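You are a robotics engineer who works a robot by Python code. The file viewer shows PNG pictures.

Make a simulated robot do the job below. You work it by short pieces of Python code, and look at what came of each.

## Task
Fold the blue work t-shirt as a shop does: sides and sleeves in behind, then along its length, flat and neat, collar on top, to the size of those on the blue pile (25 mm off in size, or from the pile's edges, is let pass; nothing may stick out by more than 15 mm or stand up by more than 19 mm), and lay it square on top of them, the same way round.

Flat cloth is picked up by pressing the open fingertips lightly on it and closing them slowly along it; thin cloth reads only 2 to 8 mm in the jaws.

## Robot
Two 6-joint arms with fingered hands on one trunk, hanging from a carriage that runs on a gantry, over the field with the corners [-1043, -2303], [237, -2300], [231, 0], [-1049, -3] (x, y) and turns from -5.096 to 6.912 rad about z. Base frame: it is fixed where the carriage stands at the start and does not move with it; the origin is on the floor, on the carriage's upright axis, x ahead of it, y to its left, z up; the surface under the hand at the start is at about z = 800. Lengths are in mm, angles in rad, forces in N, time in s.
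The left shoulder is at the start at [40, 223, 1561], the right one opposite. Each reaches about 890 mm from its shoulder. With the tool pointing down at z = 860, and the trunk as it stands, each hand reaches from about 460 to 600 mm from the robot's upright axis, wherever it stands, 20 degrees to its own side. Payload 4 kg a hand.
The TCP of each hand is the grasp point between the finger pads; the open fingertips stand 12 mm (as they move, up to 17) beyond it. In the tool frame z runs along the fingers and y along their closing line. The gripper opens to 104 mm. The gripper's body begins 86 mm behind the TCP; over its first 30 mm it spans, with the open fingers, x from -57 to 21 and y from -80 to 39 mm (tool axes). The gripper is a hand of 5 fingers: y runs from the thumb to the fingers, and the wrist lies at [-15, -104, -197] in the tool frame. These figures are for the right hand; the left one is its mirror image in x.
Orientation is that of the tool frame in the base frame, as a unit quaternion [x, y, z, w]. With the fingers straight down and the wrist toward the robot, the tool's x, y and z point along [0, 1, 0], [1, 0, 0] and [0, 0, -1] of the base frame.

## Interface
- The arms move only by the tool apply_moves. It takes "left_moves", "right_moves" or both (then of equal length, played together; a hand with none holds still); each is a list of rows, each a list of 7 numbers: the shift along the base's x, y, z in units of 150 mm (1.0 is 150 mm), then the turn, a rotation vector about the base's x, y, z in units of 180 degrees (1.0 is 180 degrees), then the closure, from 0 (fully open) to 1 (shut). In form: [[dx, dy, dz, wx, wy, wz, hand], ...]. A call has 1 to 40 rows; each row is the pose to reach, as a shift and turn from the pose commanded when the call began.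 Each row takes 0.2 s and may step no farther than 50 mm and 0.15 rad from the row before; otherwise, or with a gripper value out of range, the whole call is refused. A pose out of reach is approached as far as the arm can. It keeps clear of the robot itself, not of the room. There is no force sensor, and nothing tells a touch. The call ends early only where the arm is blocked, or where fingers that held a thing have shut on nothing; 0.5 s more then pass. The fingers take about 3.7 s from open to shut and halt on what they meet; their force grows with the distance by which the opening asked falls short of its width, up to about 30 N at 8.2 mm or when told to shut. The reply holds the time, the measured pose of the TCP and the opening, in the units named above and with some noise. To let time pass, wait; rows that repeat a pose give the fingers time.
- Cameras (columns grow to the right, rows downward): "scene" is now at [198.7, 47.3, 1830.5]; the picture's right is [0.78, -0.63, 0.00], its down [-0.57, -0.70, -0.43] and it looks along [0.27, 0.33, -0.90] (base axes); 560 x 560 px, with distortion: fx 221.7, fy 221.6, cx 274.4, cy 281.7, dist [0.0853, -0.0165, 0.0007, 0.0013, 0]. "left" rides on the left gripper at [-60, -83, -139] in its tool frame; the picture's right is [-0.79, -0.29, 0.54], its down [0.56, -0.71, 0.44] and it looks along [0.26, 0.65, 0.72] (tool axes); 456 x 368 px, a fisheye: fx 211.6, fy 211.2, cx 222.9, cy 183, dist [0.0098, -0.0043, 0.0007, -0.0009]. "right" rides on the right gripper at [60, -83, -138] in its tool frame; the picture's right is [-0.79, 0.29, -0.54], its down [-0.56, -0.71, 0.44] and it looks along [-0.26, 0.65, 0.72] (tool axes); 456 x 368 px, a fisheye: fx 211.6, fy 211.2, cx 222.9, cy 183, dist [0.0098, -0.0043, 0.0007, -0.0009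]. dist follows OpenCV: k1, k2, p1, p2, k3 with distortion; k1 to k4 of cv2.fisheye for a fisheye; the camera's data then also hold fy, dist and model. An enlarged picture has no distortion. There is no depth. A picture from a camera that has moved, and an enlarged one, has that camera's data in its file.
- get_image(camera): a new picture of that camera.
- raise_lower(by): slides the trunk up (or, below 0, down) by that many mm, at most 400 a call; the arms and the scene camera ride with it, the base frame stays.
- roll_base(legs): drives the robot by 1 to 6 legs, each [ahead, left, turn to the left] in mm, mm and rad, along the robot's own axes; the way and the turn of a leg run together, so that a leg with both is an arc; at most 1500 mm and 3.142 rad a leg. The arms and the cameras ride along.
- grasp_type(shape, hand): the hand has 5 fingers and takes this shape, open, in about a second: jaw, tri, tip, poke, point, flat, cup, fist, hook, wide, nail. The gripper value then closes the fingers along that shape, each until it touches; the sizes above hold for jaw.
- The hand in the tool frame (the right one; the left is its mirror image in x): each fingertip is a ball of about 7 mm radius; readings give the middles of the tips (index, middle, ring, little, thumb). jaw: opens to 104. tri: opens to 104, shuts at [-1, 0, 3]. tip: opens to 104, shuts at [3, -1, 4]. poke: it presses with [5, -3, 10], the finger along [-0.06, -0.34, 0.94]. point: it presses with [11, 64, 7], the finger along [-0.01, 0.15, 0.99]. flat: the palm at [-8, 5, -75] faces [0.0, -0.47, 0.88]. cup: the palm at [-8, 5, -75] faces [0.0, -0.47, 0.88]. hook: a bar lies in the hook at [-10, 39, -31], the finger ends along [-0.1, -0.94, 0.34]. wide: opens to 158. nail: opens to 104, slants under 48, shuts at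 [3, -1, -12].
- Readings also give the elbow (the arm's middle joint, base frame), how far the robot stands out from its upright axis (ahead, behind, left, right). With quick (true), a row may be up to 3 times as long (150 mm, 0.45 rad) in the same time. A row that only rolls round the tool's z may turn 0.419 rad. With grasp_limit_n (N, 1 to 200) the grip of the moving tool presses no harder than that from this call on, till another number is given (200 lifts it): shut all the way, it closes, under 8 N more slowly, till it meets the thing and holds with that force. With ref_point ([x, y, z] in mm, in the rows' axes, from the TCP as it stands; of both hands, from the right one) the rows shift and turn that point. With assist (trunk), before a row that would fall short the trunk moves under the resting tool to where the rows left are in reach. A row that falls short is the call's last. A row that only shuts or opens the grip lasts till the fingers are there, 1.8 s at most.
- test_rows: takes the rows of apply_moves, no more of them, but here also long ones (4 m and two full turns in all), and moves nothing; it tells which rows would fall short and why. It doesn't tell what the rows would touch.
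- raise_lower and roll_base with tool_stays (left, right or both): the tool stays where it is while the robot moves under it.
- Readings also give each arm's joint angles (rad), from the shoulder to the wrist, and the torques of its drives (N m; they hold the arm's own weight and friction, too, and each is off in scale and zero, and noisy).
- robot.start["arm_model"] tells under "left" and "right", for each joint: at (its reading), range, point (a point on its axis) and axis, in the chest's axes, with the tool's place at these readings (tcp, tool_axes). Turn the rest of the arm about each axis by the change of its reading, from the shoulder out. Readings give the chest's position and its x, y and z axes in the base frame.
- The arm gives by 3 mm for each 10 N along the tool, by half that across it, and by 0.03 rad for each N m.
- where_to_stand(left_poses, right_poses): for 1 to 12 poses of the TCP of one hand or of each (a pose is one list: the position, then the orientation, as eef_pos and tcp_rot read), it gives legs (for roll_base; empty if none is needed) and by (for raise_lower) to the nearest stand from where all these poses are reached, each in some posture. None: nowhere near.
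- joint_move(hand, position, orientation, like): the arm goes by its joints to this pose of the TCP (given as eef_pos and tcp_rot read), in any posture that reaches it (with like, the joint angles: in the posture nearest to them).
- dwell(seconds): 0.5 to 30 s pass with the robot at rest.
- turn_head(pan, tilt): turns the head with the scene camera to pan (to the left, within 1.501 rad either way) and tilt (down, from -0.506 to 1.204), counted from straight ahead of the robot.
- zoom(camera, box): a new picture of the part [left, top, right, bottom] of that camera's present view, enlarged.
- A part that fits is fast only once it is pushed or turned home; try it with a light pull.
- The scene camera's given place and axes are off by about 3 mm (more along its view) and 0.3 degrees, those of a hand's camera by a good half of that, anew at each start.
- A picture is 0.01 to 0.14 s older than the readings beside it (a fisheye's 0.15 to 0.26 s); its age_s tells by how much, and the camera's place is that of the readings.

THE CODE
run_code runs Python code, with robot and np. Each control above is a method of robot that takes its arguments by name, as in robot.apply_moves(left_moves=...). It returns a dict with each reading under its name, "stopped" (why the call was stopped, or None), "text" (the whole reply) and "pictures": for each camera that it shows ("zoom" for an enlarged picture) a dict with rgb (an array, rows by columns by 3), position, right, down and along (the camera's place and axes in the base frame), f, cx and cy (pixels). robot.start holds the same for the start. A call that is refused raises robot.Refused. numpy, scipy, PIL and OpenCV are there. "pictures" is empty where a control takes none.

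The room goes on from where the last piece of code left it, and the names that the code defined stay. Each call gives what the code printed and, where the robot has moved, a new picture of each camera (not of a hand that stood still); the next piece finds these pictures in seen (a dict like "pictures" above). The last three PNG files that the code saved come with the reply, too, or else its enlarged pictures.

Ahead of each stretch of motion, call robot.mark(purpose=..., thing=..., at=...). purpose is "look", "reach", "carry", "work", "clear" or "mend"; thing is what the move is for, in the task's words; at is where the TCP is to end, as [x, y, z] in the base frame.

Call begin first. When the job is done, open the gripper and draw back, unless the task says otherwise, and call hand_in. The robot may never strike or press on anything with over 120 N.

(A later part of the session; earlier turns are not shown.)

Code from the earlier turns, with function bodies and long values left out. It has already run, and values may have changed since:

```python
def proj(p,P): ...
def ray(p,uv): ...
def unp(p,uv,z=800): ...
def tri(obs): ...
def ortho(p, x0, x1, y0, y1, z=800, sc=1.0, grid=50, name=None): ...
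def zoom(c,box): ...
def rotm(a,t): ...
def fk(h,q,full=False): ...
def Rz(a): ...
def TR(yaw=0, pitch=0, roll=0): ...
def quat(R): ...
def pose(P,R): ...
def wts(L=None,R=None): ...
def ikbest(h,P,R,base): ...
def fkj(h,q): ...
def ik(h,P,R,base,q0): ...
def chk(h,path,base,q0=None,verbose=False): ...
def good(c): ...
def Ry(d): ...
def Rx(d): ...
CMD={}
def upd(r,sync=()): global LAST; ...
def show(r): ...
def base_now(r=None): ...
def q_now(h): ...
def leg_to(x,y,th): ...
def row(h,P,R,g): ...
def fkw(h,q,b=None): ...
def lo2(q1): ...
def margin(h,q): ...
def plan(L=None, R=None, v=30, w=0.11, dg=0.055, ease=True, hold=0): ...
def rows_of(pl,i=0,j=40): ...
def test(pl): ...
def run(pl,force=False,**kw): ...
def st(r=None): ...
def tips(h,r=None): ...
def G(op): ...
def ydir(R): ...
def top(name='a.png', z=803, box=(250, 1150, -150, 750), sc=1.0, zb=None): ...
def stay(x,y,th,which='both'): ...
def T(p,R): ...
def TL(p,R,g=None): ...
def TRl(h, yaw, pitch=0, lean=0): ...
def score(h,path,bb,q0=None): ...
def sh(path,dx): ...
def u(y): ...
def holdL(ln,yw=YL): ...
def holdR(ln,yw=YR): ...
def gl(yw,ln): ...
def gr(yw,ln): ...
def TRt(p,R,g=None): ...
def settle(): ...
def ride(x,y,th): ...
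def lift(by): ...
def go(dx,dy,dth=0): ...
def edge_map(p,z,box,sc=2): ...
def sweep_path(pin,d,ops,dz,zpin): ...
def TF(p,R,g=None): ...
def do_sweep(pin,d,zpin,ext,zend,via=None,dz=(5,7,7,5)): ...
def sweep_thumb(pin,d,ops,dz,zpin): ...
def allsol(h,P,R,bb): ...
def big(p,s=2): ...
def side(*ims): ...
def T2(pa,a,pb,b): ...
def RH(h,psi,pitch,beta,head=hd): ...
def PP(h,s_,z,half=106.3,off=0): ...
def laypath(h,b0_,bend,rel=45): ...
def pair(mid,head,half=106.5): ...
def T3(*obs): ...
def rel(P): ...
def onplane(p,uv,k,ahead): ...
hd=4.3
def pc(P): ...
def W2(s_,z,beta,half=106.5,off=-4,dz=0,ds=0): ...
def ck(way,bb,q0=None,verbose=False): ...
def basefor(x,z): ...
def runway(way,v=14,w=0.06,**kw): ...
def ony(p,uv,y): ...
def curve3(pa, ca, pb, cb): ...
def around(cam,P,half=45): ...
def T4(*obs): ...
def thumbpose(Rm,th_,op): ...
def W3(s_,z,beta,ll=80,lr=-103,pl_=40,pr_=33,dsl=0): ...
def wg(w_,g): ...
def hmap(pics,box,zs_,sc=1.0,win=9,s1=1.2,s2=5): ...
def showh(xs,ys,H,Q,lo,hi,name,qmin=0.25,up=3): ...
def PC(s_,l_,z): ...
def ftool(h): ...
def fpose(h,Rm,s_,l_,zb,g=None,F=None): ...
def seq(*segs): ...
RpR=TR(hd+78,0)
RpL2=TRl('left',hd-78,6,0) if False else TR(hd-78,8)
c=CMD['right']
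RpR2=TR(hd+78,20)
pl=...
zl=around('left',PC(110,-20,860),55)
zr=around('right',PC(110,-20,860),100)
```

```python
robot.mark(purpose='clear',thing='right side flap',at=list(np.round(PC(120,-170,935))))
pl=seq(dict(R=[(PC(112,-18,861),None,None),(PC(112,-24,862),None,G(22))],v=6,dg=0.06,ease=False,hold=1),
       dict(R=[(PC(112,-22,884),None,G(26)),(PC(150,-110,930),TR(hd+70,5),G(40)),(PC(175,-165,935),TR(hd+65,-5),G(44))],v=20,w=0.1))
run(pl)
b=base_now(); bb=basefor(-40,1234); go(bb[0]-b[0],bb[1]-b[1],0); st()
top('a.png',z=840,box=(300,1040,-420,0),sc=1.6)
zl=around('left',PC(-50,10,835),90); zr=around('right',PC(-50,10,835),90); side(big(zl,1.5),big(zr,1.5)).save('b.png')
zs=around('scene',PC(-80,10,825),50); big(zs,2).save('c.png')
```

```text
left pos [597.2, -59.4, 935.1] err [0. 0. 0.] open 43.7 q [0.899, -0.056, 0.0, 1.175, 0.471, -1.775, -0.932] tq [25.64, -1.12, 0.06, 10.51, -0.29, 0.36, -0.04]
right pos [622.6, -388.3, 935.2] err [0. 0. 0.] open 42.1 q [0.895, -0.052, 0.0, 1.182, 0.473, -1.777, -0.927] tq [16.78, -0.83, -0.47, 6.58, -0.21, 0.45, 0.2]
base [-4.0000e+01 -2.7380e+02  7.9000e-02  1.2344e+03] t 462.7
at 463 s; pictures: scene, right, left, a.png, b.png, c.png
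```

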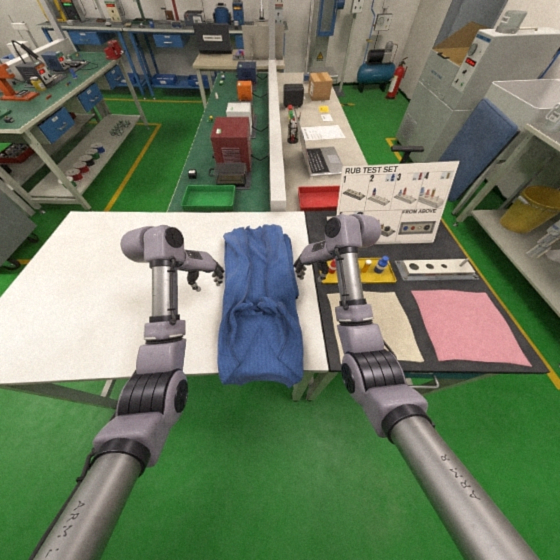

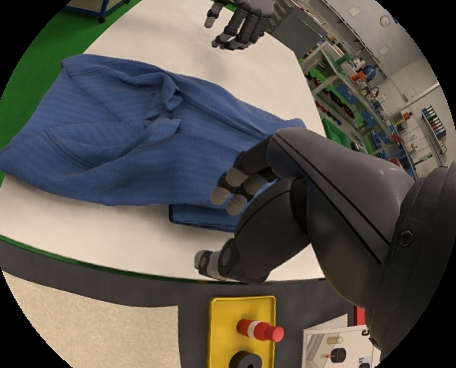

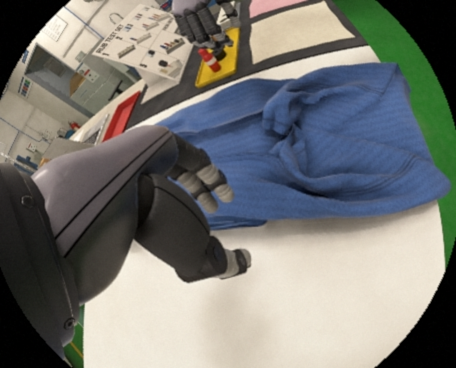

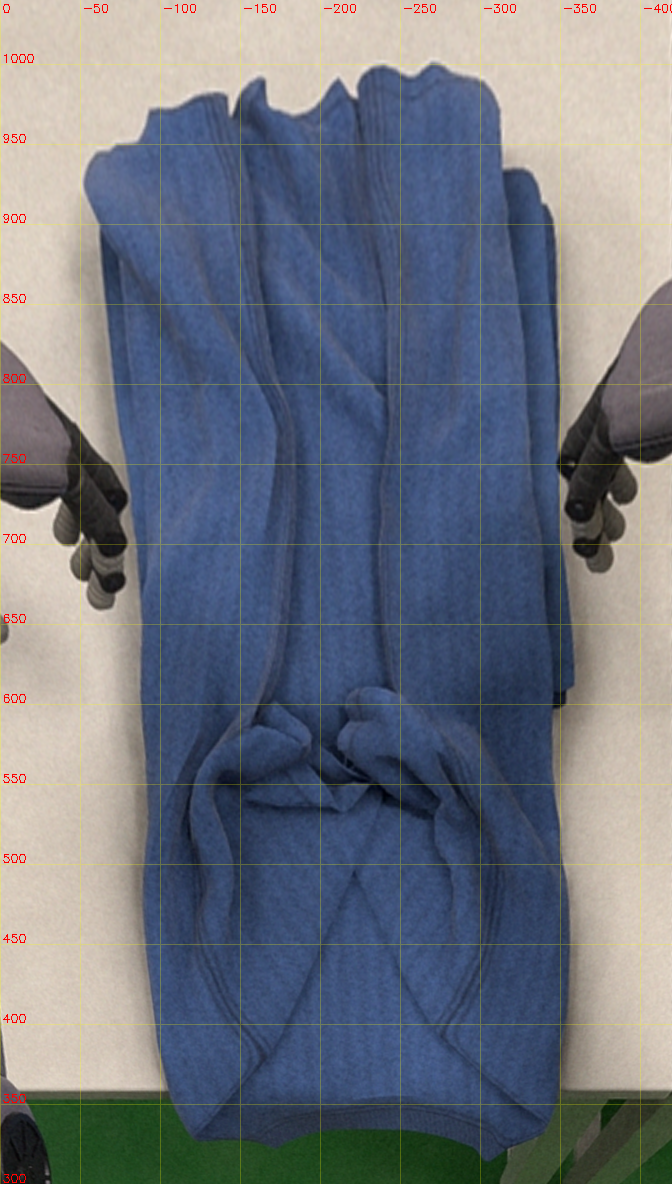

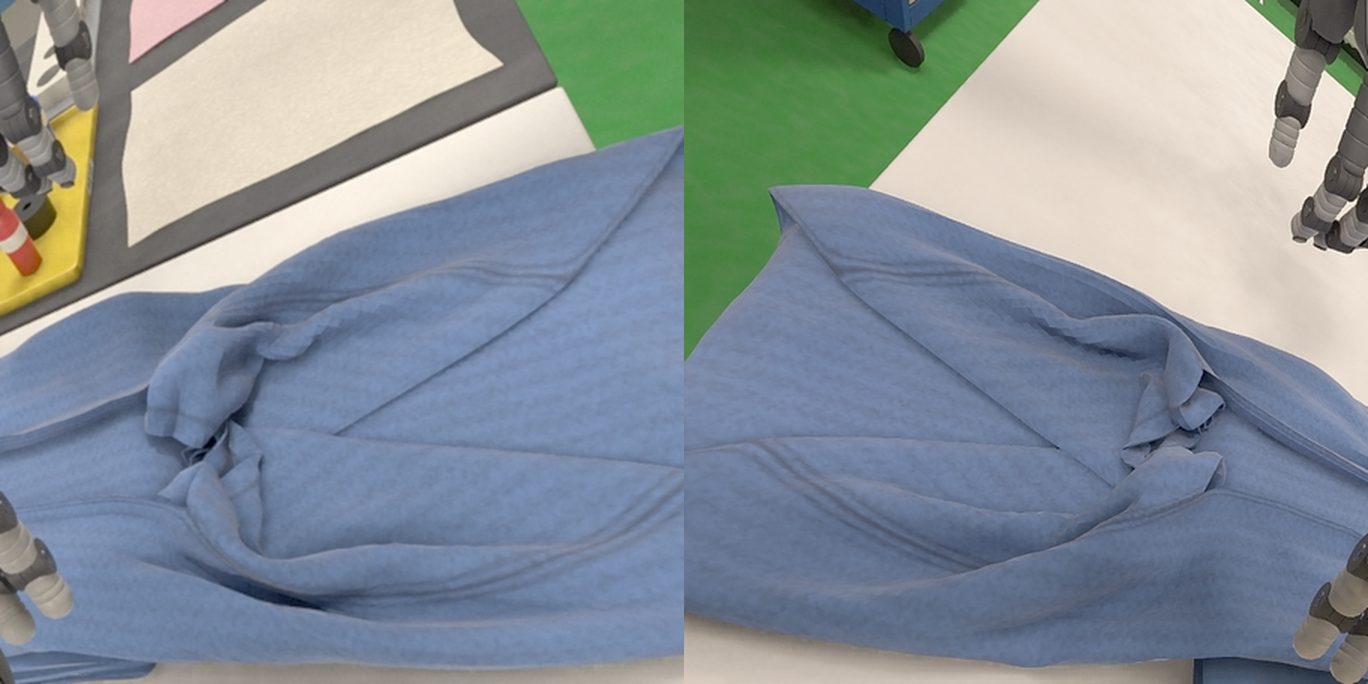

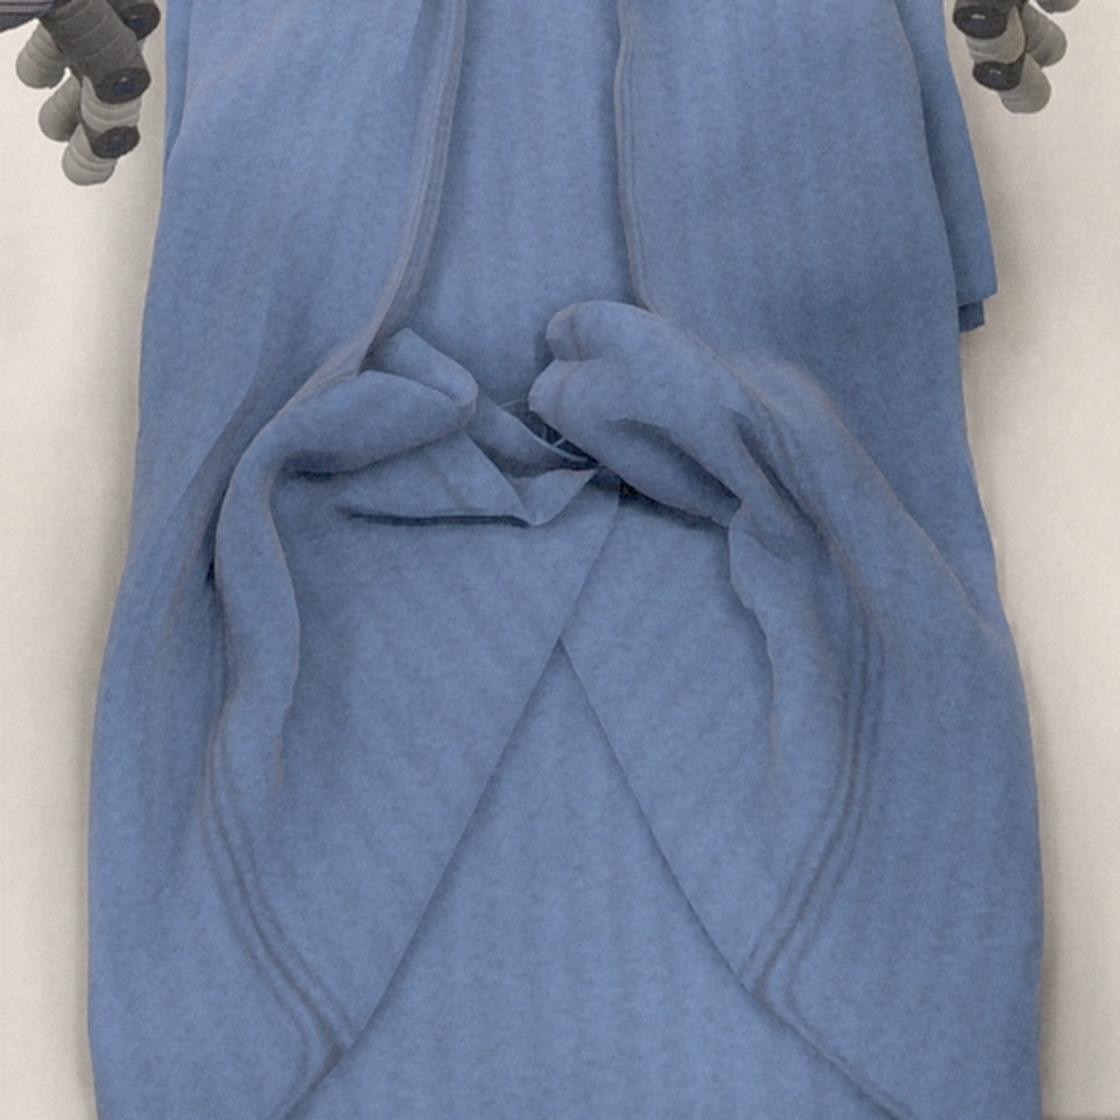

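```python
zl=around('left',PC(-45,5,840),40); zr=around('right',PC(-45,5,840),40); side(big(zl,1.6),big(zr,1.6)).save('b.png')
zs=around('scene',PC(-45,5,835),22); big(zs,1.8).save('c.png')
zl9=around('left',PC(-110,10,820),90); zr9=around('right',PC(-110,10,820),90); zs9=around('scene',PC(-110,10,820),50)
xs,ys,H,Q=hmap([zl9,zr9,zs9],(350,650,-375,-75),np.arange(798,875,1.0),win=6); showh(xs,ys,H,Q,800,870,'a.png',up=3)
```

```text
at 463 s; pictures: b.png, c.png, a.png
```

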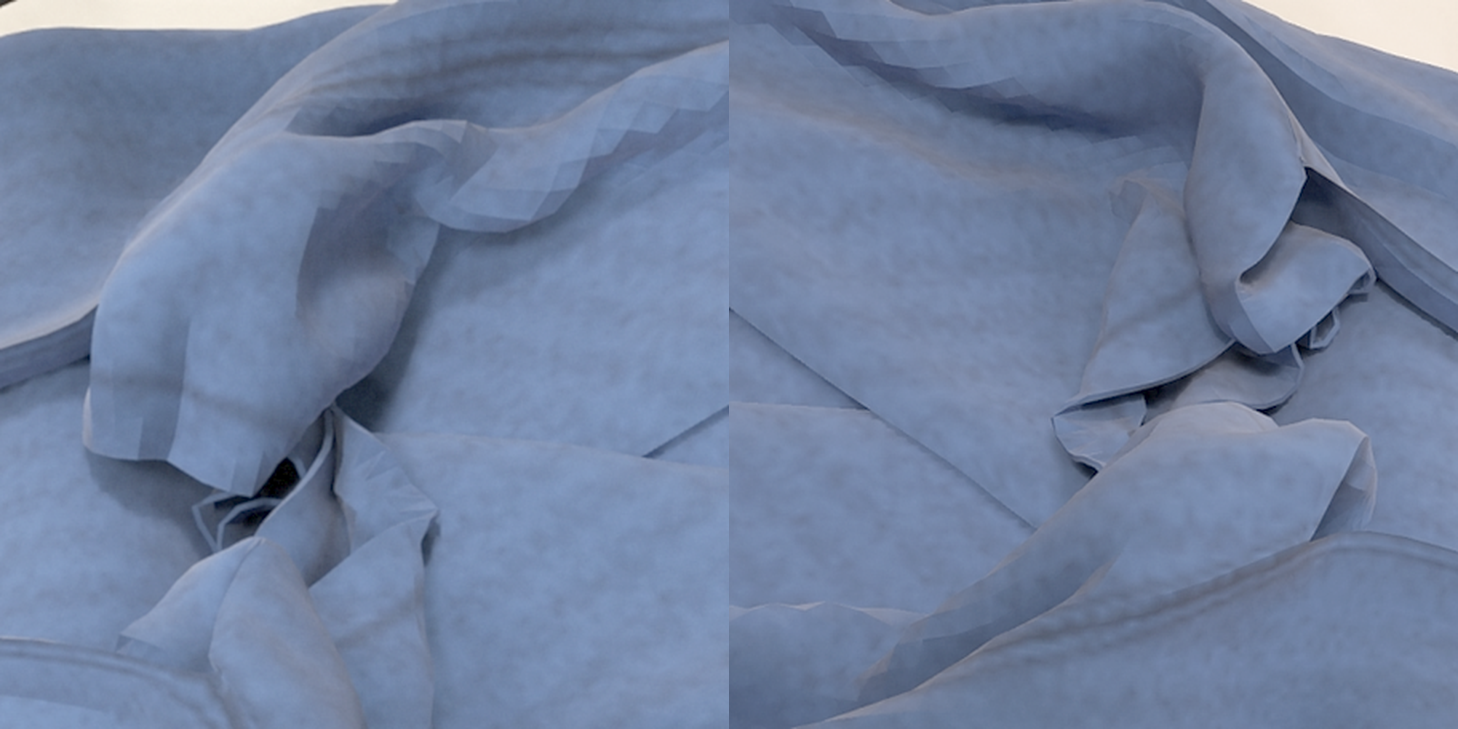

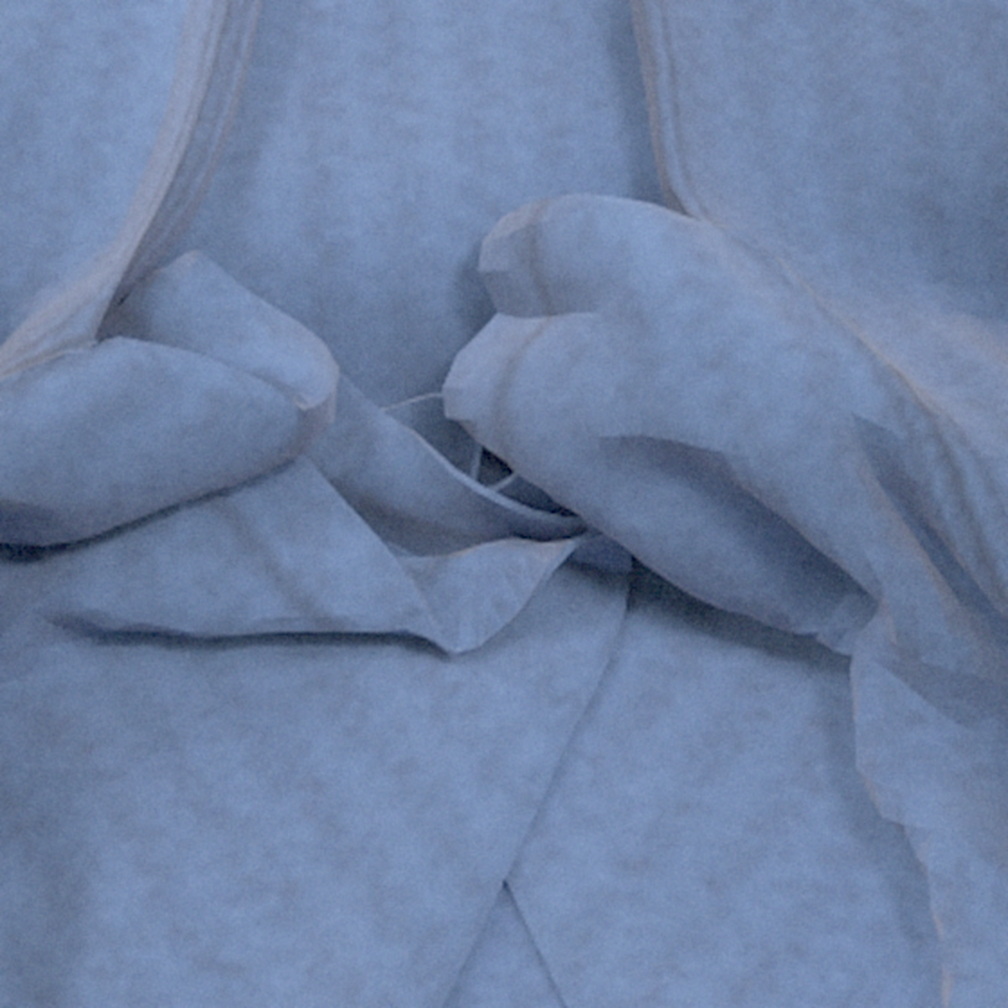

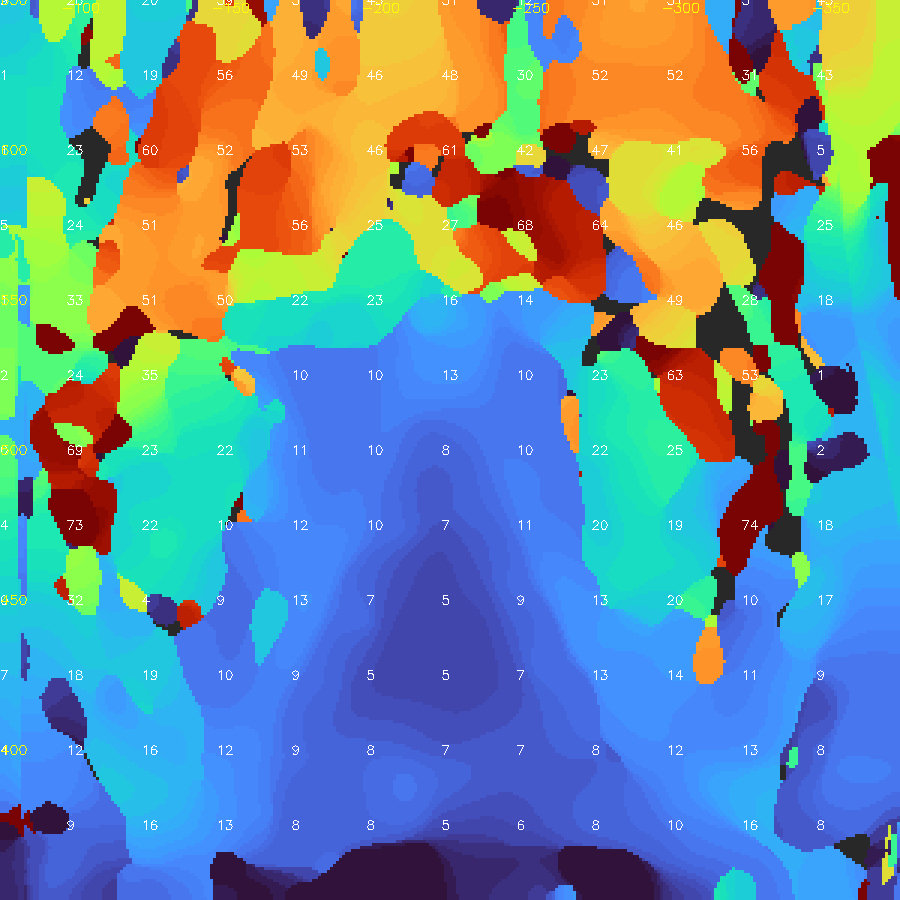

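```python
print('A',T4((zs,(455,655),1.8),(zl,(438,512),1.6),(zr,(1054-729,418),1.6)))
print('B',T4((zs,(577,541),1.8),(zl,(335,407),1.6)))
print('valley',T4((zs,(400,560),1.8),(zl,(350,553),1.6),(zr,(1145-729,397),1.6)))
print('roll end',T4((zs,(305,408),1.8),(zl,(258,538),1.6),(zr,(1237-729,282),1.6)))
print('low corner',T4((zs,(192,250),1.8),(zl,(120,635),1.6),(zr,(1372-729,268),1.6)))
print('ridge root',T4((zs,(50,620),1.8),(zr,(1125-729,180),1.6)))
print('top edge end',T4((zs,(630,575),1.8),(zl,(378,433),1.6)))
print('R hump end',T4((zs,(445,395),1.8),(zl,(250,495),1.6)), T4((zs,(478,268),1.8),(zl,(85,440),1.6)))
print('cross',T4((zs,(505,882),1.8),(zl,(645,457),1.6),(zr,(866-729,409),1.6)))
```

```text
A (array([ 543.9, -212. ,  815.8]), np.float64(1.3))
B (array([ 557.4, -231.3,  829. ]), np.float64(5.1))
valley (array([ 558.6, -203.2,  821.3]), np.float64(4.4))
roll end (array([ 568.3, -191. ,  849.9]), np.float64(1.6))
low corner (array([ 593. , -174.1,  853.8]), np.float64(2.8))
ridge root (array([ 544.5, -152.1,  827.2]), np.float64(1.9))
top edge end (array([ 555.9, -237.6,  813.1]), np.float64(7.6))
R hump end (array([ 574.5, -210.6,  838.3]), np.float64(5.4)) (array([ 595.1, -217.3,  853.5]), np.float64(17.8))
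cross (array([ 510.4, -219.8,  807.1]), np.float64(6.7))
at 463 s; pictures: none, as the robot has not moved
```

```python
robot.mark(purpose='mend',thing='sleeves',at=[545,-208,824])
for h in ('left','right'):
    r=robot.grasp_type(shape='tip',hand=h); print(r['stopped'],r[h+'_fingertips'],r[h+'_opening'])
```

```text
None [[-11.0, 57.9, 3.5], [10.5, -3.8, -43.8], [25.8, -7.4, -50.2], [42.1, -9.7, -56.9], [0.1, -58.0, 2.6]] 93.6
None [[10.9, 57.6, 2.9], [-10.1, -3.7, -44.6], [-26.6, -7.4, -53.5], [-41.8, -9.7, -55.4], [0.1, -59.6, 1.7]] 93.6
at 465 s; pictures: scene, right, left
```

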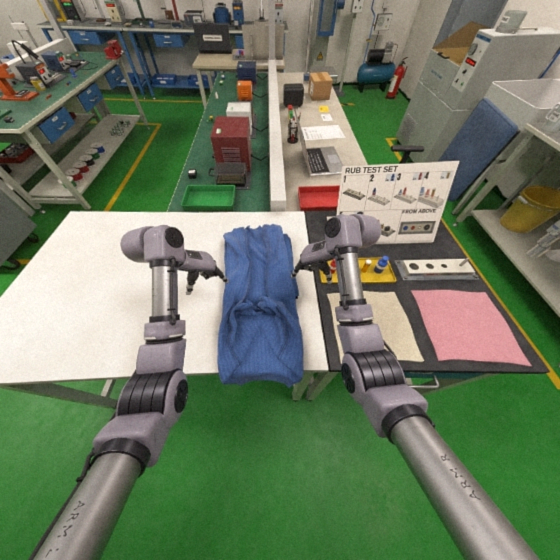

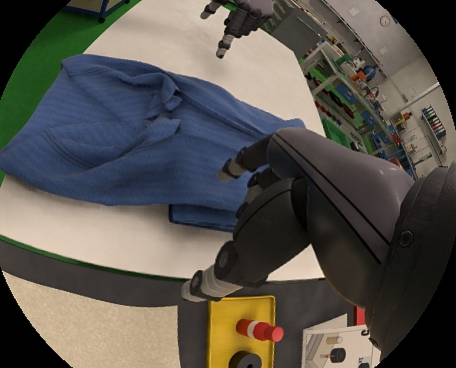

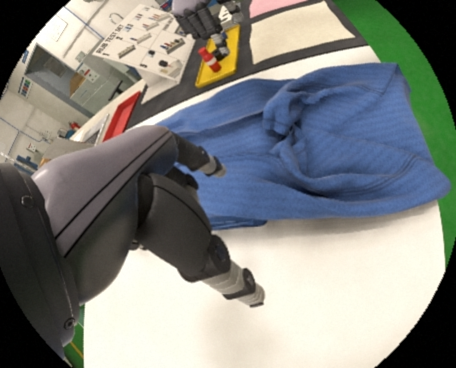

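```python
upd(r,('left','right')); CMD['left']['g']=0.0; CMD['right']['g']=0.0
Ra=TR(-32,24)
robot.mark(purpose='mend',thing='left sleeve',at=[546,-211,830])
pl=plan(L=[(np.array([560,-150,905.]),TR(-45,14),G(50)),(np.array([544,-209,852.]),Ra,G(30))],v=20,w=0.1,dg=0.06,hold=1)
run(pl); st(); print(tips('left')[[0,4]],ftool('left'))
zl=around('left',[548,-211,830],70); zr=around('right',[548,-211,835],45); side(big(zl,1.5),big(zr,1.5)).save('b.png')
zs=around('scene',[548,-211,835],28); big(zs,1.5).save('c.png')
```

```text
NOT RUN ["left hand would fall short: row 11, 12, 13, 14, 15 (row 11: the arm would meet the robot's body; short by 18.0 mm and 0.07 rad; another posture of the arm reaches the last pose; with assist the robot looks for a place from which the rows are in reach)"]
Traceback (most recent call last):
  File "code187", line 5, in <module>
    run(pl); st(); print(tips('left')[[0,4]],ftool('left'))
    ~~~^^^^
  File "code19", line 37, in run
    print('NOT RUN',t);raise RuntimeError('short')
                       ^^^^^^^^^^^^^^^^^^^^^^^^^^^
RuntimeError: short
at 465 s; pictures: scene
```

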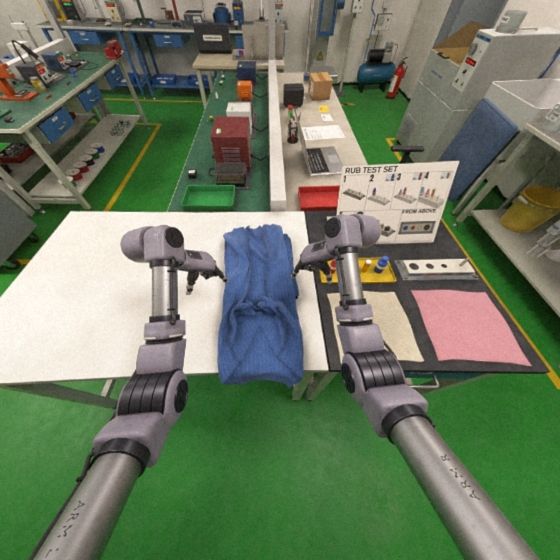

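```python
Lp=[(np.array([544,-209,852.]),Ra),(np.array([546,-211,824.]),Ra),(np.array([500,-110,950.]),TR(-40,20)),(np.array([495,-230,900.]),TR(-70,30)),(np.array([497,-320,828.]),TR(-80,38))]
Rp=[(np.array([578,-205,860.]),TR(45,24)),(np.array([578,-205,835.]),TR(45,24)),(np.array([545,-170,870.]),TR(70,30)),(np.array([525,-140,824.]),TR(80,38))]
for bx in (-100,-140,-180):
  for bz in (1234,):
    bb=(bx,-224+(bx-604)*np.tan(np.radians(hd))+0,np.radians(hd),bz)
    print(bx,bz,chk('left',Lp,bb,q_now('left'),verbose=bx==-140),chk('right',Rp,bb,q_now('right'),verbose=bx==-140))
```

```text
-100 1234 [0.1, -0.12, 945, 0.94, 0.93] [0.1, -0.09, 977, 0.9, 0.79]
left [ 544. -209.  852.] [ 0.55 -0.3   1.28  0.33 -0.94 -0.67] 0.1 elb [  87. -142.  970.] wr [ 403. -103.  990.]
left [ 546. -211.  824.] [ 0.55 -0.29  1.19  0.37 -0.86 -0.71] 0.0 elb [  88. -138.  969.] wr [ 405. -105.  962.]
left [ 500. -110.  950.] [ 0.59 -0.07  1.63  0.56 -1.43 -0.6 ] 0.0 elb [101. -63. 966.] wr [ 383.    8. 1100.]
left [ 495. -230.  900.] [ 0.69 -0.13  1.24  0.97 -1.44 -1.11] 0.3 elb [126. -82. 990.] wr [ 444.  -47. 1019.]
left [ 497. -320.  828.] [ 1.05 -0.19  0.25  1.28 -1.22 -1.76] 74.8 elb [ 206.  -93. 1116.] wr [ 492. -114.  969.]
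right [ 578. -205.  860.] [ 0.72 -0.32  1.    0.4  -0.86 -0.73] 0.3 elb [ 147. -375. 1009.] wr [ 464. -340.  998.]
right [ 578. -205.  835.] [ 0.73 -0.3   0.92  0.44 -0.79 -0.78] 0.0 elb [ 150. -379. 1009.] wr [ 464. -340.  973.]
right [ 545. -170.  870.] [ 0.84 -0.23  0.84  0.88 -1.1  -1.2 ] 0.2 elb [ 180. -399. 1034.] wr [ 494. -353.  989.]
right [ 525. -140.  824.] [ 1.02 -0.19  0.3   1.29 -1.06 -1.69] 19.2 elb [ 189. -410. 1041.] wr [ 484. -350.  926.]
-140 1234 [74.8, -0.05, 966, 0.86, 0.25] [19.2, 0.0, 1009, 0.79, 0.3]
-180 1234 [34.6, 0.03, 991, 0.75, 0.33] [43.8, -0.04, 1053, 0.58, 0.26]
at 465 s; pictures: none, as the robot has not moved
```

```python
b=base_now(); go(-112-b[0],-281-b[1],np.radians(hd)-b[2])
Ra=TR(-38,24)
pl=plan(L=[(np.array([540,-150,905.]),TR(-48,14),G(50)),(np.array([544,-209,852.]),Ra,G(30))],v=20,w=0.1,dg=0.06,hold=1)
run(pl); st(); print(tips('left')[[0,4]],ftool('left'))
zl=around('left',[548,-211,830],70); zr=around('right',[548,-211,835],45); side(big(zl,1.5),big(zr,1.5)).save('b.png')
zs=around('scene',[548,-211,835],28); big(zs,1.5).save('c.png')
```

```text
NOT RUN ["left hand would fall short: row 14, 15 (row 14: the arm would meet the robot's body; short by 9.0 mm and 0.017 rad; another posture of the arm reaches the last pose; with assist the robot looks for a place from which the rows are in reach)"]
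Traceback (most recent call last):
  File "code189", line 4, in <module>
    run(pl); st(); print(tips('left')[[0,4]],ftool('left'))
    ~~~^^^^
  File "code19", line 37, in run
    print('NOT RUN',t);raise RuntimeError('short')
                       ^^^^^^^^^^^^^^^^^^^^^^^^^^^
RuntimeError: short
at 466 s; pictures: scene, right, left
```

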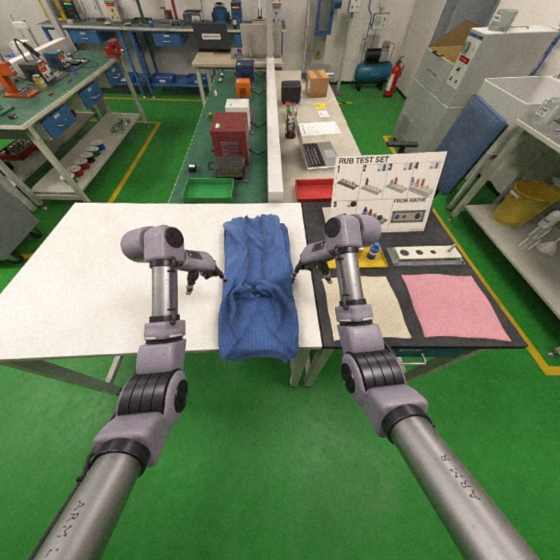

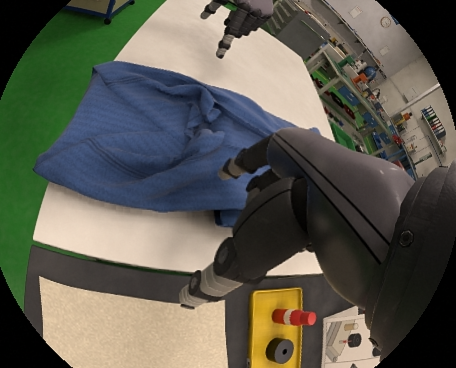

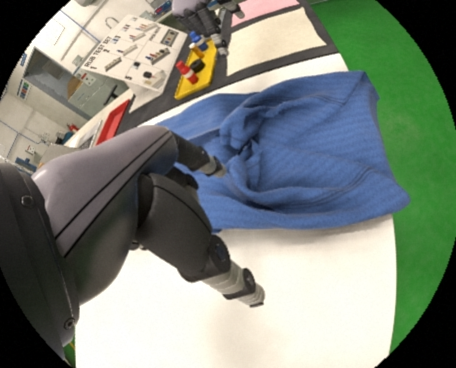

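```python
Ra=TRl('left',-45,24,7)
W_=[(np.array([540,-150,905.]),TR(-52,14),G(50)),(np.array([544,-209,852.]),Ra,G(30))]
print(test(plan(L=W_+[(np.array([546,-213,820.]),Ra,G(30))],v=20,w=0.1,dg=0.06)))
run(plan(L=W_,v=20,w=0.1,dg=0.06,hold=1)); st(); print(tips('left')[[0,4]],ftool('left'))
zl=around('left',[548,-211,830],70); zr=around('right',[548,-211,835],45); side(big(zl,1.5),big(zr,1.5)).save('b.png')
zs=around('scene',[548,-211,835],28); big(zs,1.5).save('c.png')
```

```text
['every row is in reach']
left pos [543.5, -208.8, 851.9] err [-0.5  0.2 -0.1] open 29.2 q [0.595, -0.182, 0.0, 1.264, 0.689, -1.187, -0.831] tq [21.96, -3.84, 0.1, 11.89, 0.16, 0.51, 0.02]
right pos [550.3, -397.5, 935.0] err [-0.6  0.  -0.2] open 104.0 q [0.895, -0.052, 0.0, 1.182, 0.473, -1.777, -0.927] tq [16.84, -0.58, 0.04, 5.95, -0.29, 0.42, 0.23]
base [-1.1180e+02 -2.8050e+02  7.5000e-02  1.2344e+03] t 469.7
[[ 552.32441572 -227.65422511  858.11754638]
 [ 529.37403468 -195.78941598  840.16834166]] [[ -6.8  20.4   3.1]
 [ 10.2  -4.  -46.5]
 [ 25.8  -7.1 -55.3]
 [ 41.9  -9.8 -62. ]
 [ -0.4 -22.3   3. ]]
at 470 s; pictures: scene, left, b.png, c.png
```

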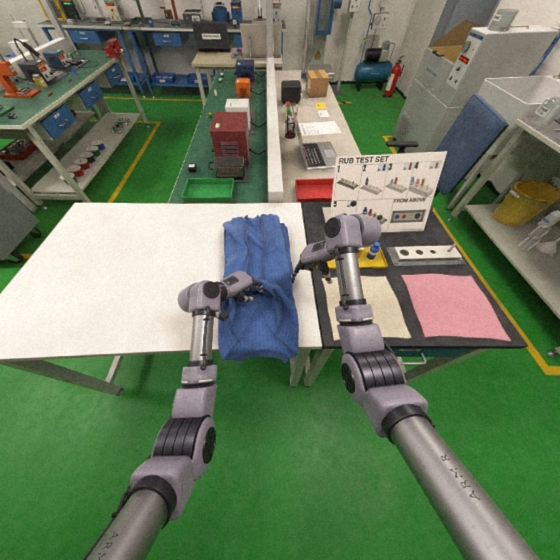

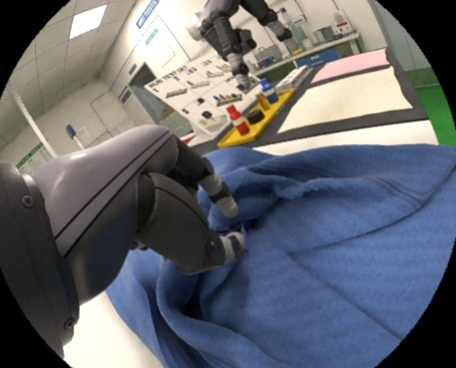

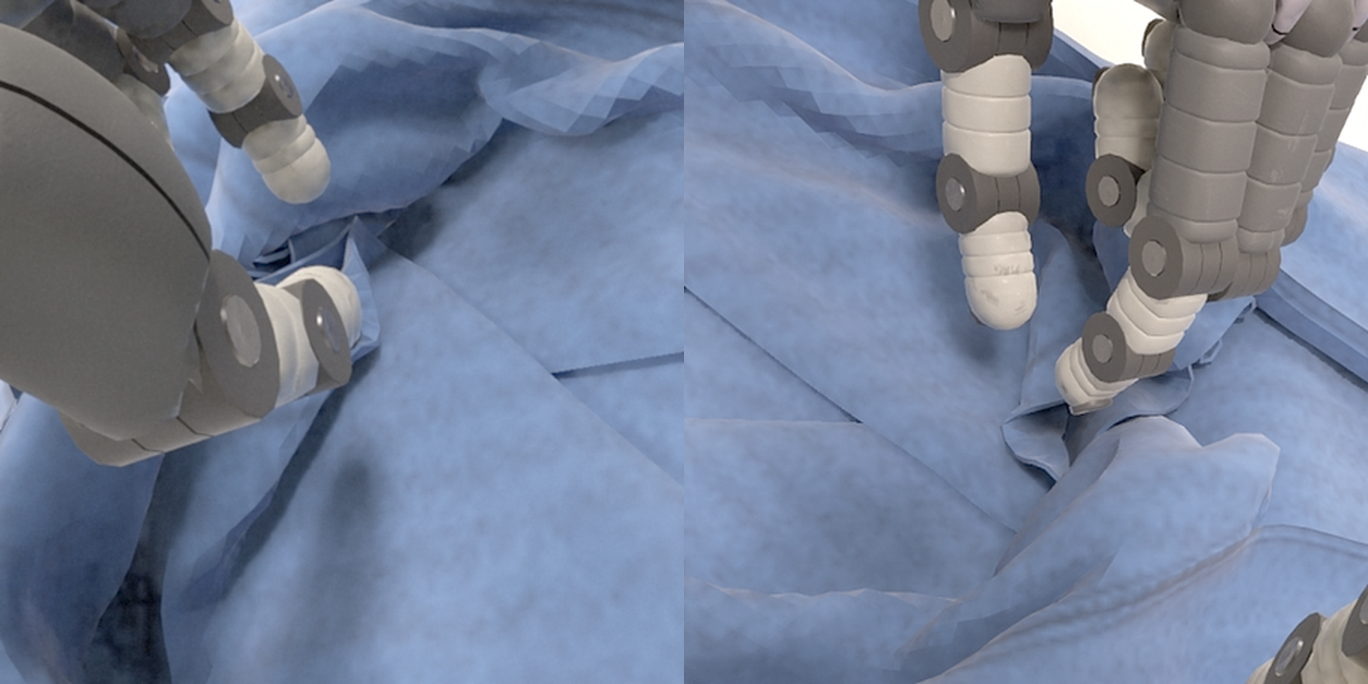

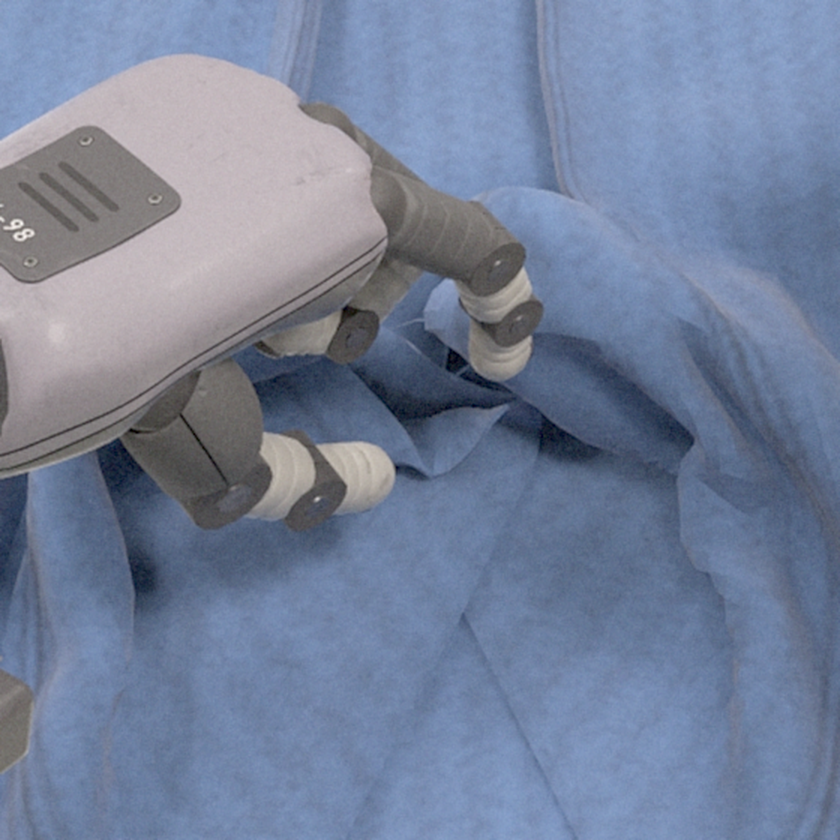

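```python
pl=seq(dict(L=[(np.array([547,-206,828.]),None,None)],v=7,ease=False),dict(L=[(np.array([547,-207,820.]),None,1.0)],dg=0.04,ease=False,hold=2),dict(L=[(np.array([535,-195,865.]),None,None)],v=9))
run(pl); st()
zl=around('left',[540,-200,850],100); zr=around('right',[540,-200,845],70); side(big(zl,1.5),big(zr,1.5)).save('b.png')
```

```text
left pos [534.6, -195.3, 864.5] err [-0.4 -0.3 -0.5] open 0.0 q [0.571, -0.161, 0.0, 1.349, 0.696, -1.239, -0.798] tq [22.27, -2.31, 0.07, 10.99, 0.33, 0.52, 0.05]
right pos [550.2, -397.6, 935.0] err [-0.7 -0.1 -0.2] open 104.0 q [0.895, -0.051, 0.0, 1.182, 0.473, -1.777, -0.927] tq [17.67, -1.19, -0.32, 6.22, -0.19, 0.33, 0.25]
base [-1.1180e+02 -2.8050e+02  7.5000e-02  1.2344e+03] t 474.4
at 474 s; pictures: scene, left, b.png
```

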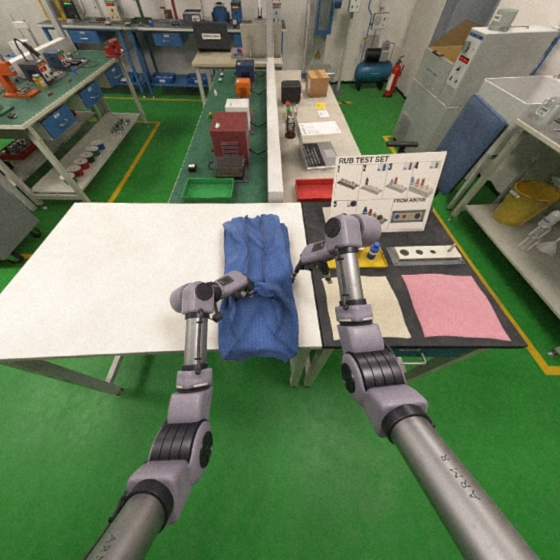

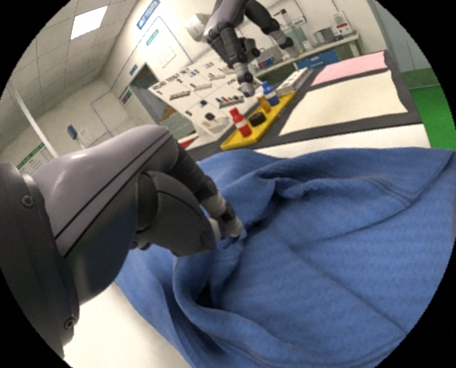

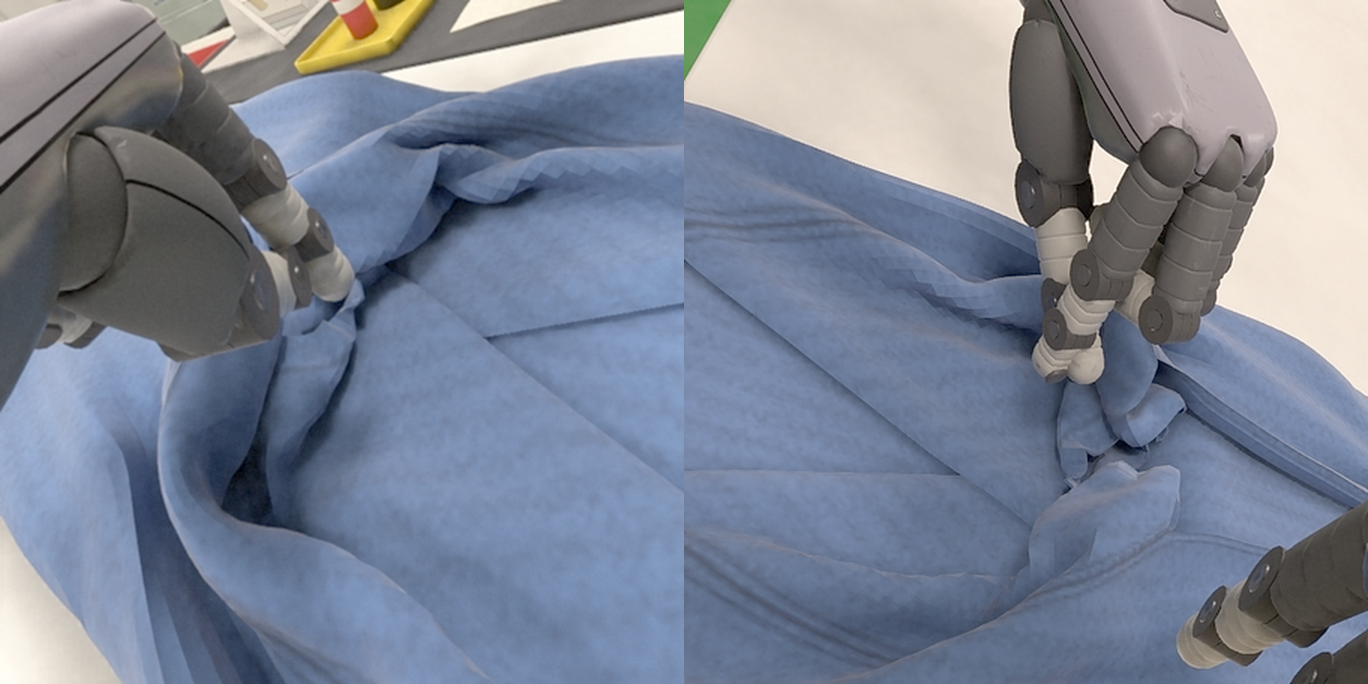

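```python
run(plan(L=[(np.array([525,-175,890.]),None,G(20))],v=15))
for h in ('left','right'):
    r=robot.grasp_type(shape='tri',hand=h); print(r['stopped'],r[h+'_fingertips'],r[h+'_opening'])
upd(r,('left','right')); CMD['left']['g']=0.0; CMD['right']['g']=0.0
zl=around('left',[555,-200,835],60); zr=around('right',[555,-200,835],40); side(big(zl,1.6),big(zr,1.6)).save('b.png')
zs=around('scene',[555,-205,835],24); big(zs,1.8).save('c.png')
```

```text
None [[-11.7, 57.2, 2.9], [10.9, 54.3, 4.0], [25.3, -7.3, -55.8], [41.9, -9.8, -62.0], [0.4, -58.1, 2.3]] 96.4
None [[10.9, 57.2, 2.2], [-9.5, 53.5, 3.7], [-25.8, -7.1, -55.1], [-41.7, -9.3, -61.9], [-0.8, -58.7, 1.1]] 100.3
at 479 s; pictures: scene, left, b.png, c.png
```

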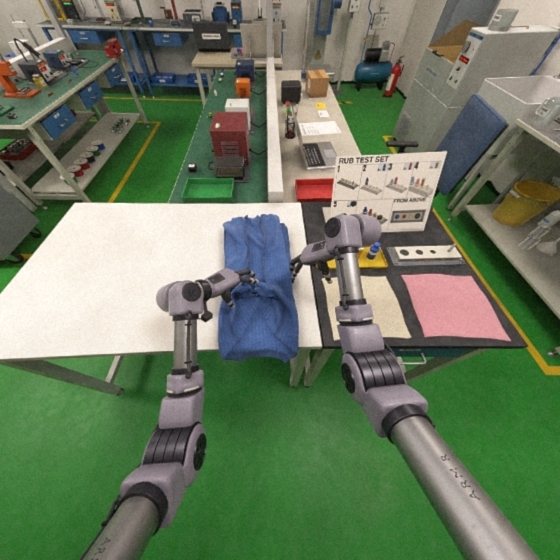

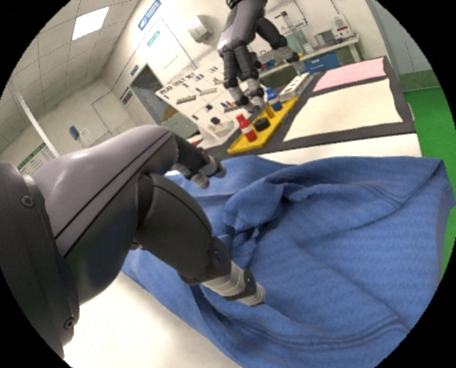

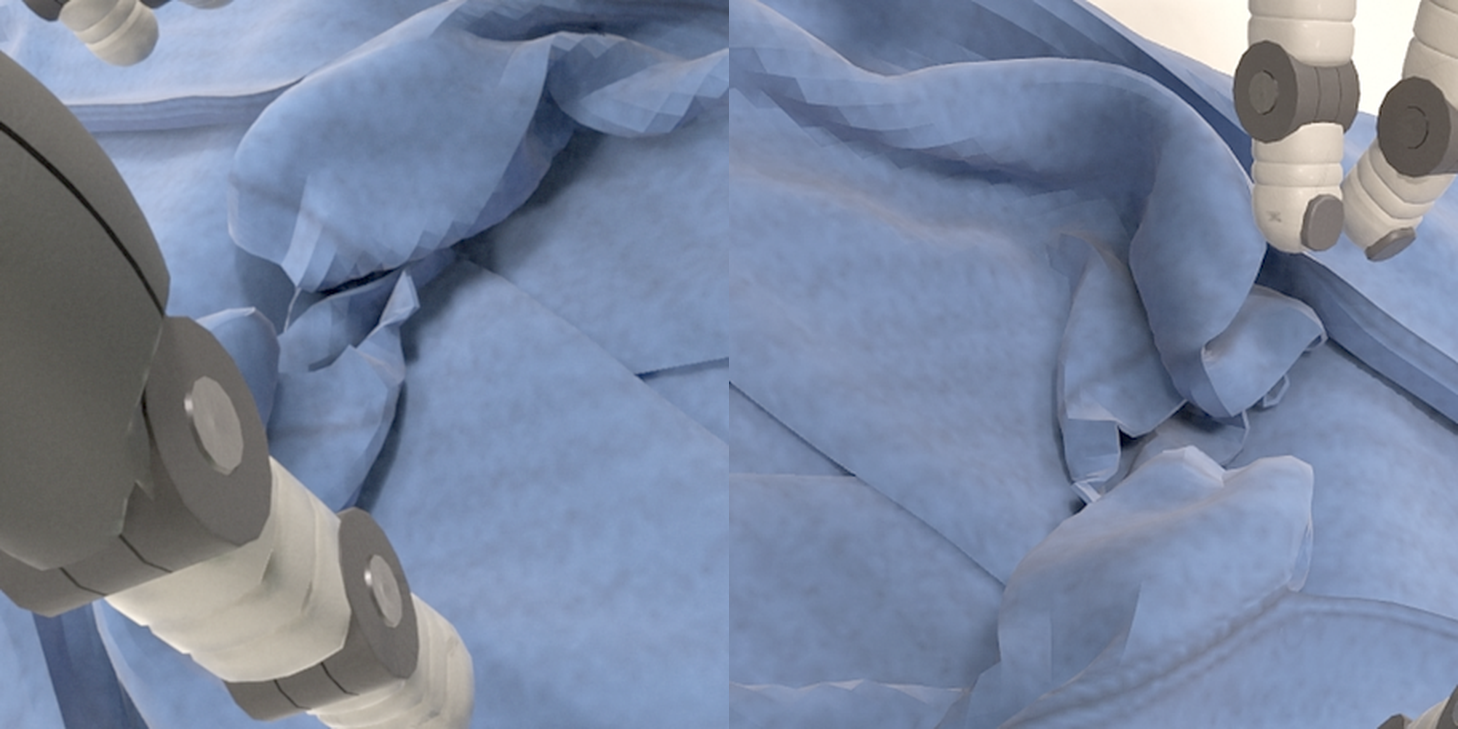

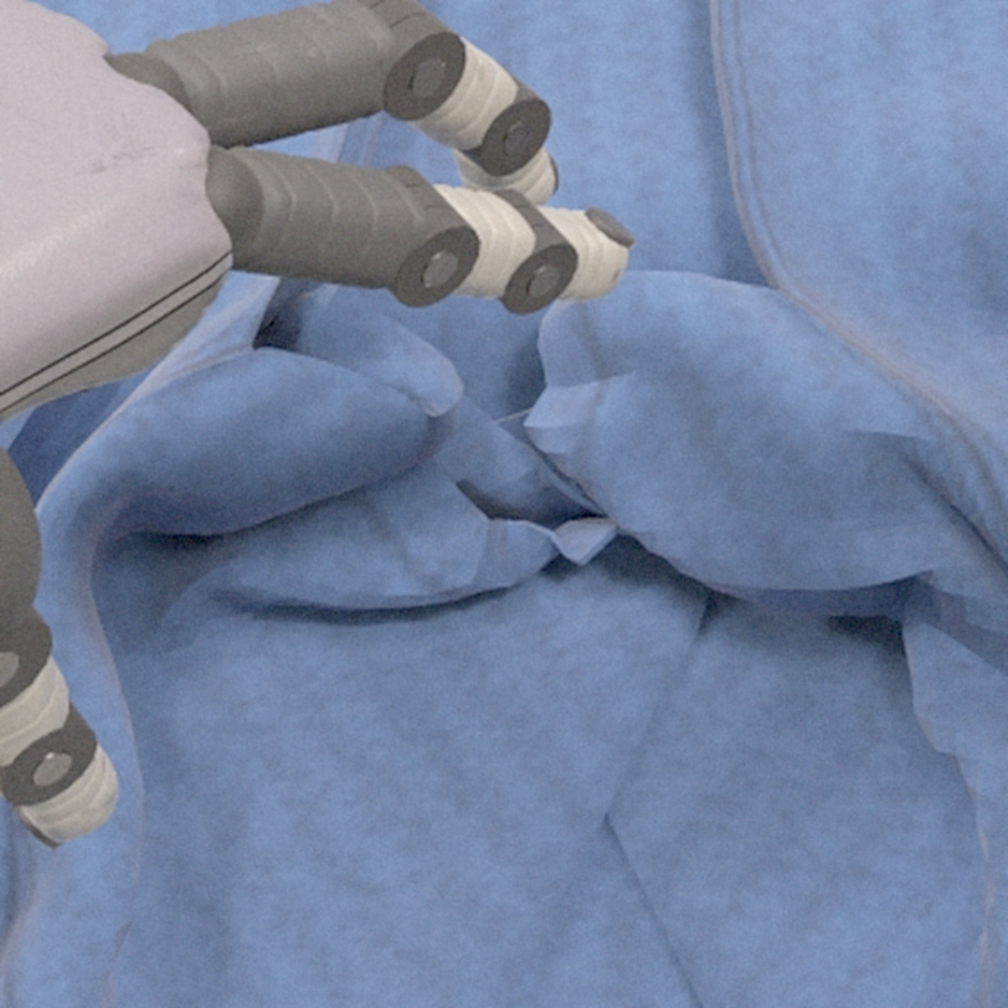

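```python
print('peak1',T4((zs,(487,520),1.8),(zl,(350,347),1.6),(zr,(1115-729,422),1.6)))
print('corner',T4((zs,(583,565),1.8),(zl,(418,305),1.6),(zr,(1073-729,484),1.6)))
print('front',T4((zs,(475,585),1.8),(zl,(402,382),1.6),(zr,(1065-729,418),1.6)))
print('roll end',T4((zs,(428,412),1.8),(zl,(250,310),1.6),(zr,(1203-729,352),1.6)))
print('R hump end',T4((zs,(525,425),1.8),(zl,(298,288),1.6),(zr,(1193-729,447),1.6)))
```

```text
peak1 (array([ 557.4, -199.2,  828.1]), np.float64(3.4))
corner (array([ 551.3, -215.4,  823.4]), np.float64(1.9))
front (array([ 548. , -197.5,  821.3]), np.float64(4.4))
roll end (array([ 567.1, -190.8,  848. ]), np.float64(3.0))
R hump end (array([ 571.5, -205.7,  836.7]), np.float64(3.1))
at 479 s; pictures: none, as the robot has not moved
```

```python
Ra=TRl('left',-18,15,20)
robot.mark(purpose='mend',thing='left sleeve',at=[558,-172,846])
pl=seq(dict(L=[(np.array([545,-170,888.]),TRl('left',-28,18,15),G(45)),(np.array([557,-172,872.]),Ra,G(26))],v=14,dg=0.06,hold=1),dict(L=[(np.array([558,-172,847.]),None,None)],v=7,ease=False),dict(L=[(np.array([559,-172,845.]),None,1.0)],dg=0.045,ease=False,hold=2),dict(L=[(np.array([548,-160,890.]),None,None)],v=9))
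run(pl); st()
zl=around('left',[550,-180,860],100); zr=around('right',[550,-190,850],70); side(big(zl,1.5),big(zr,1.5)).save('b.png')
```

```text
left pos [548.1, -160.2, 889.8] err [ 0.1 -0.2 -0.2] open 4.1 q [0.585, -0.171, 0.0, 1.41, 0.442, -1.229, -0.258] tq [22.64, -2.54, -0.05, 11.07, -0.08, 0.71, 0.04]
right pos [550.3, -397.5, 935.0] err [0. 0. 0.] open 103.0 q [0.895, -0.051, 0.0, 1.182, 0.473, -1.777, -0.927] tq [16.91, -1.34, -0.72, 6.22, -0.2, 0.41, 0.16]
base [-1.1170e+02 -2.8040e+02  7.5000e-02  1.2344e+03] t 487.4
at 487 s; pictures: scene, left, b.png
```

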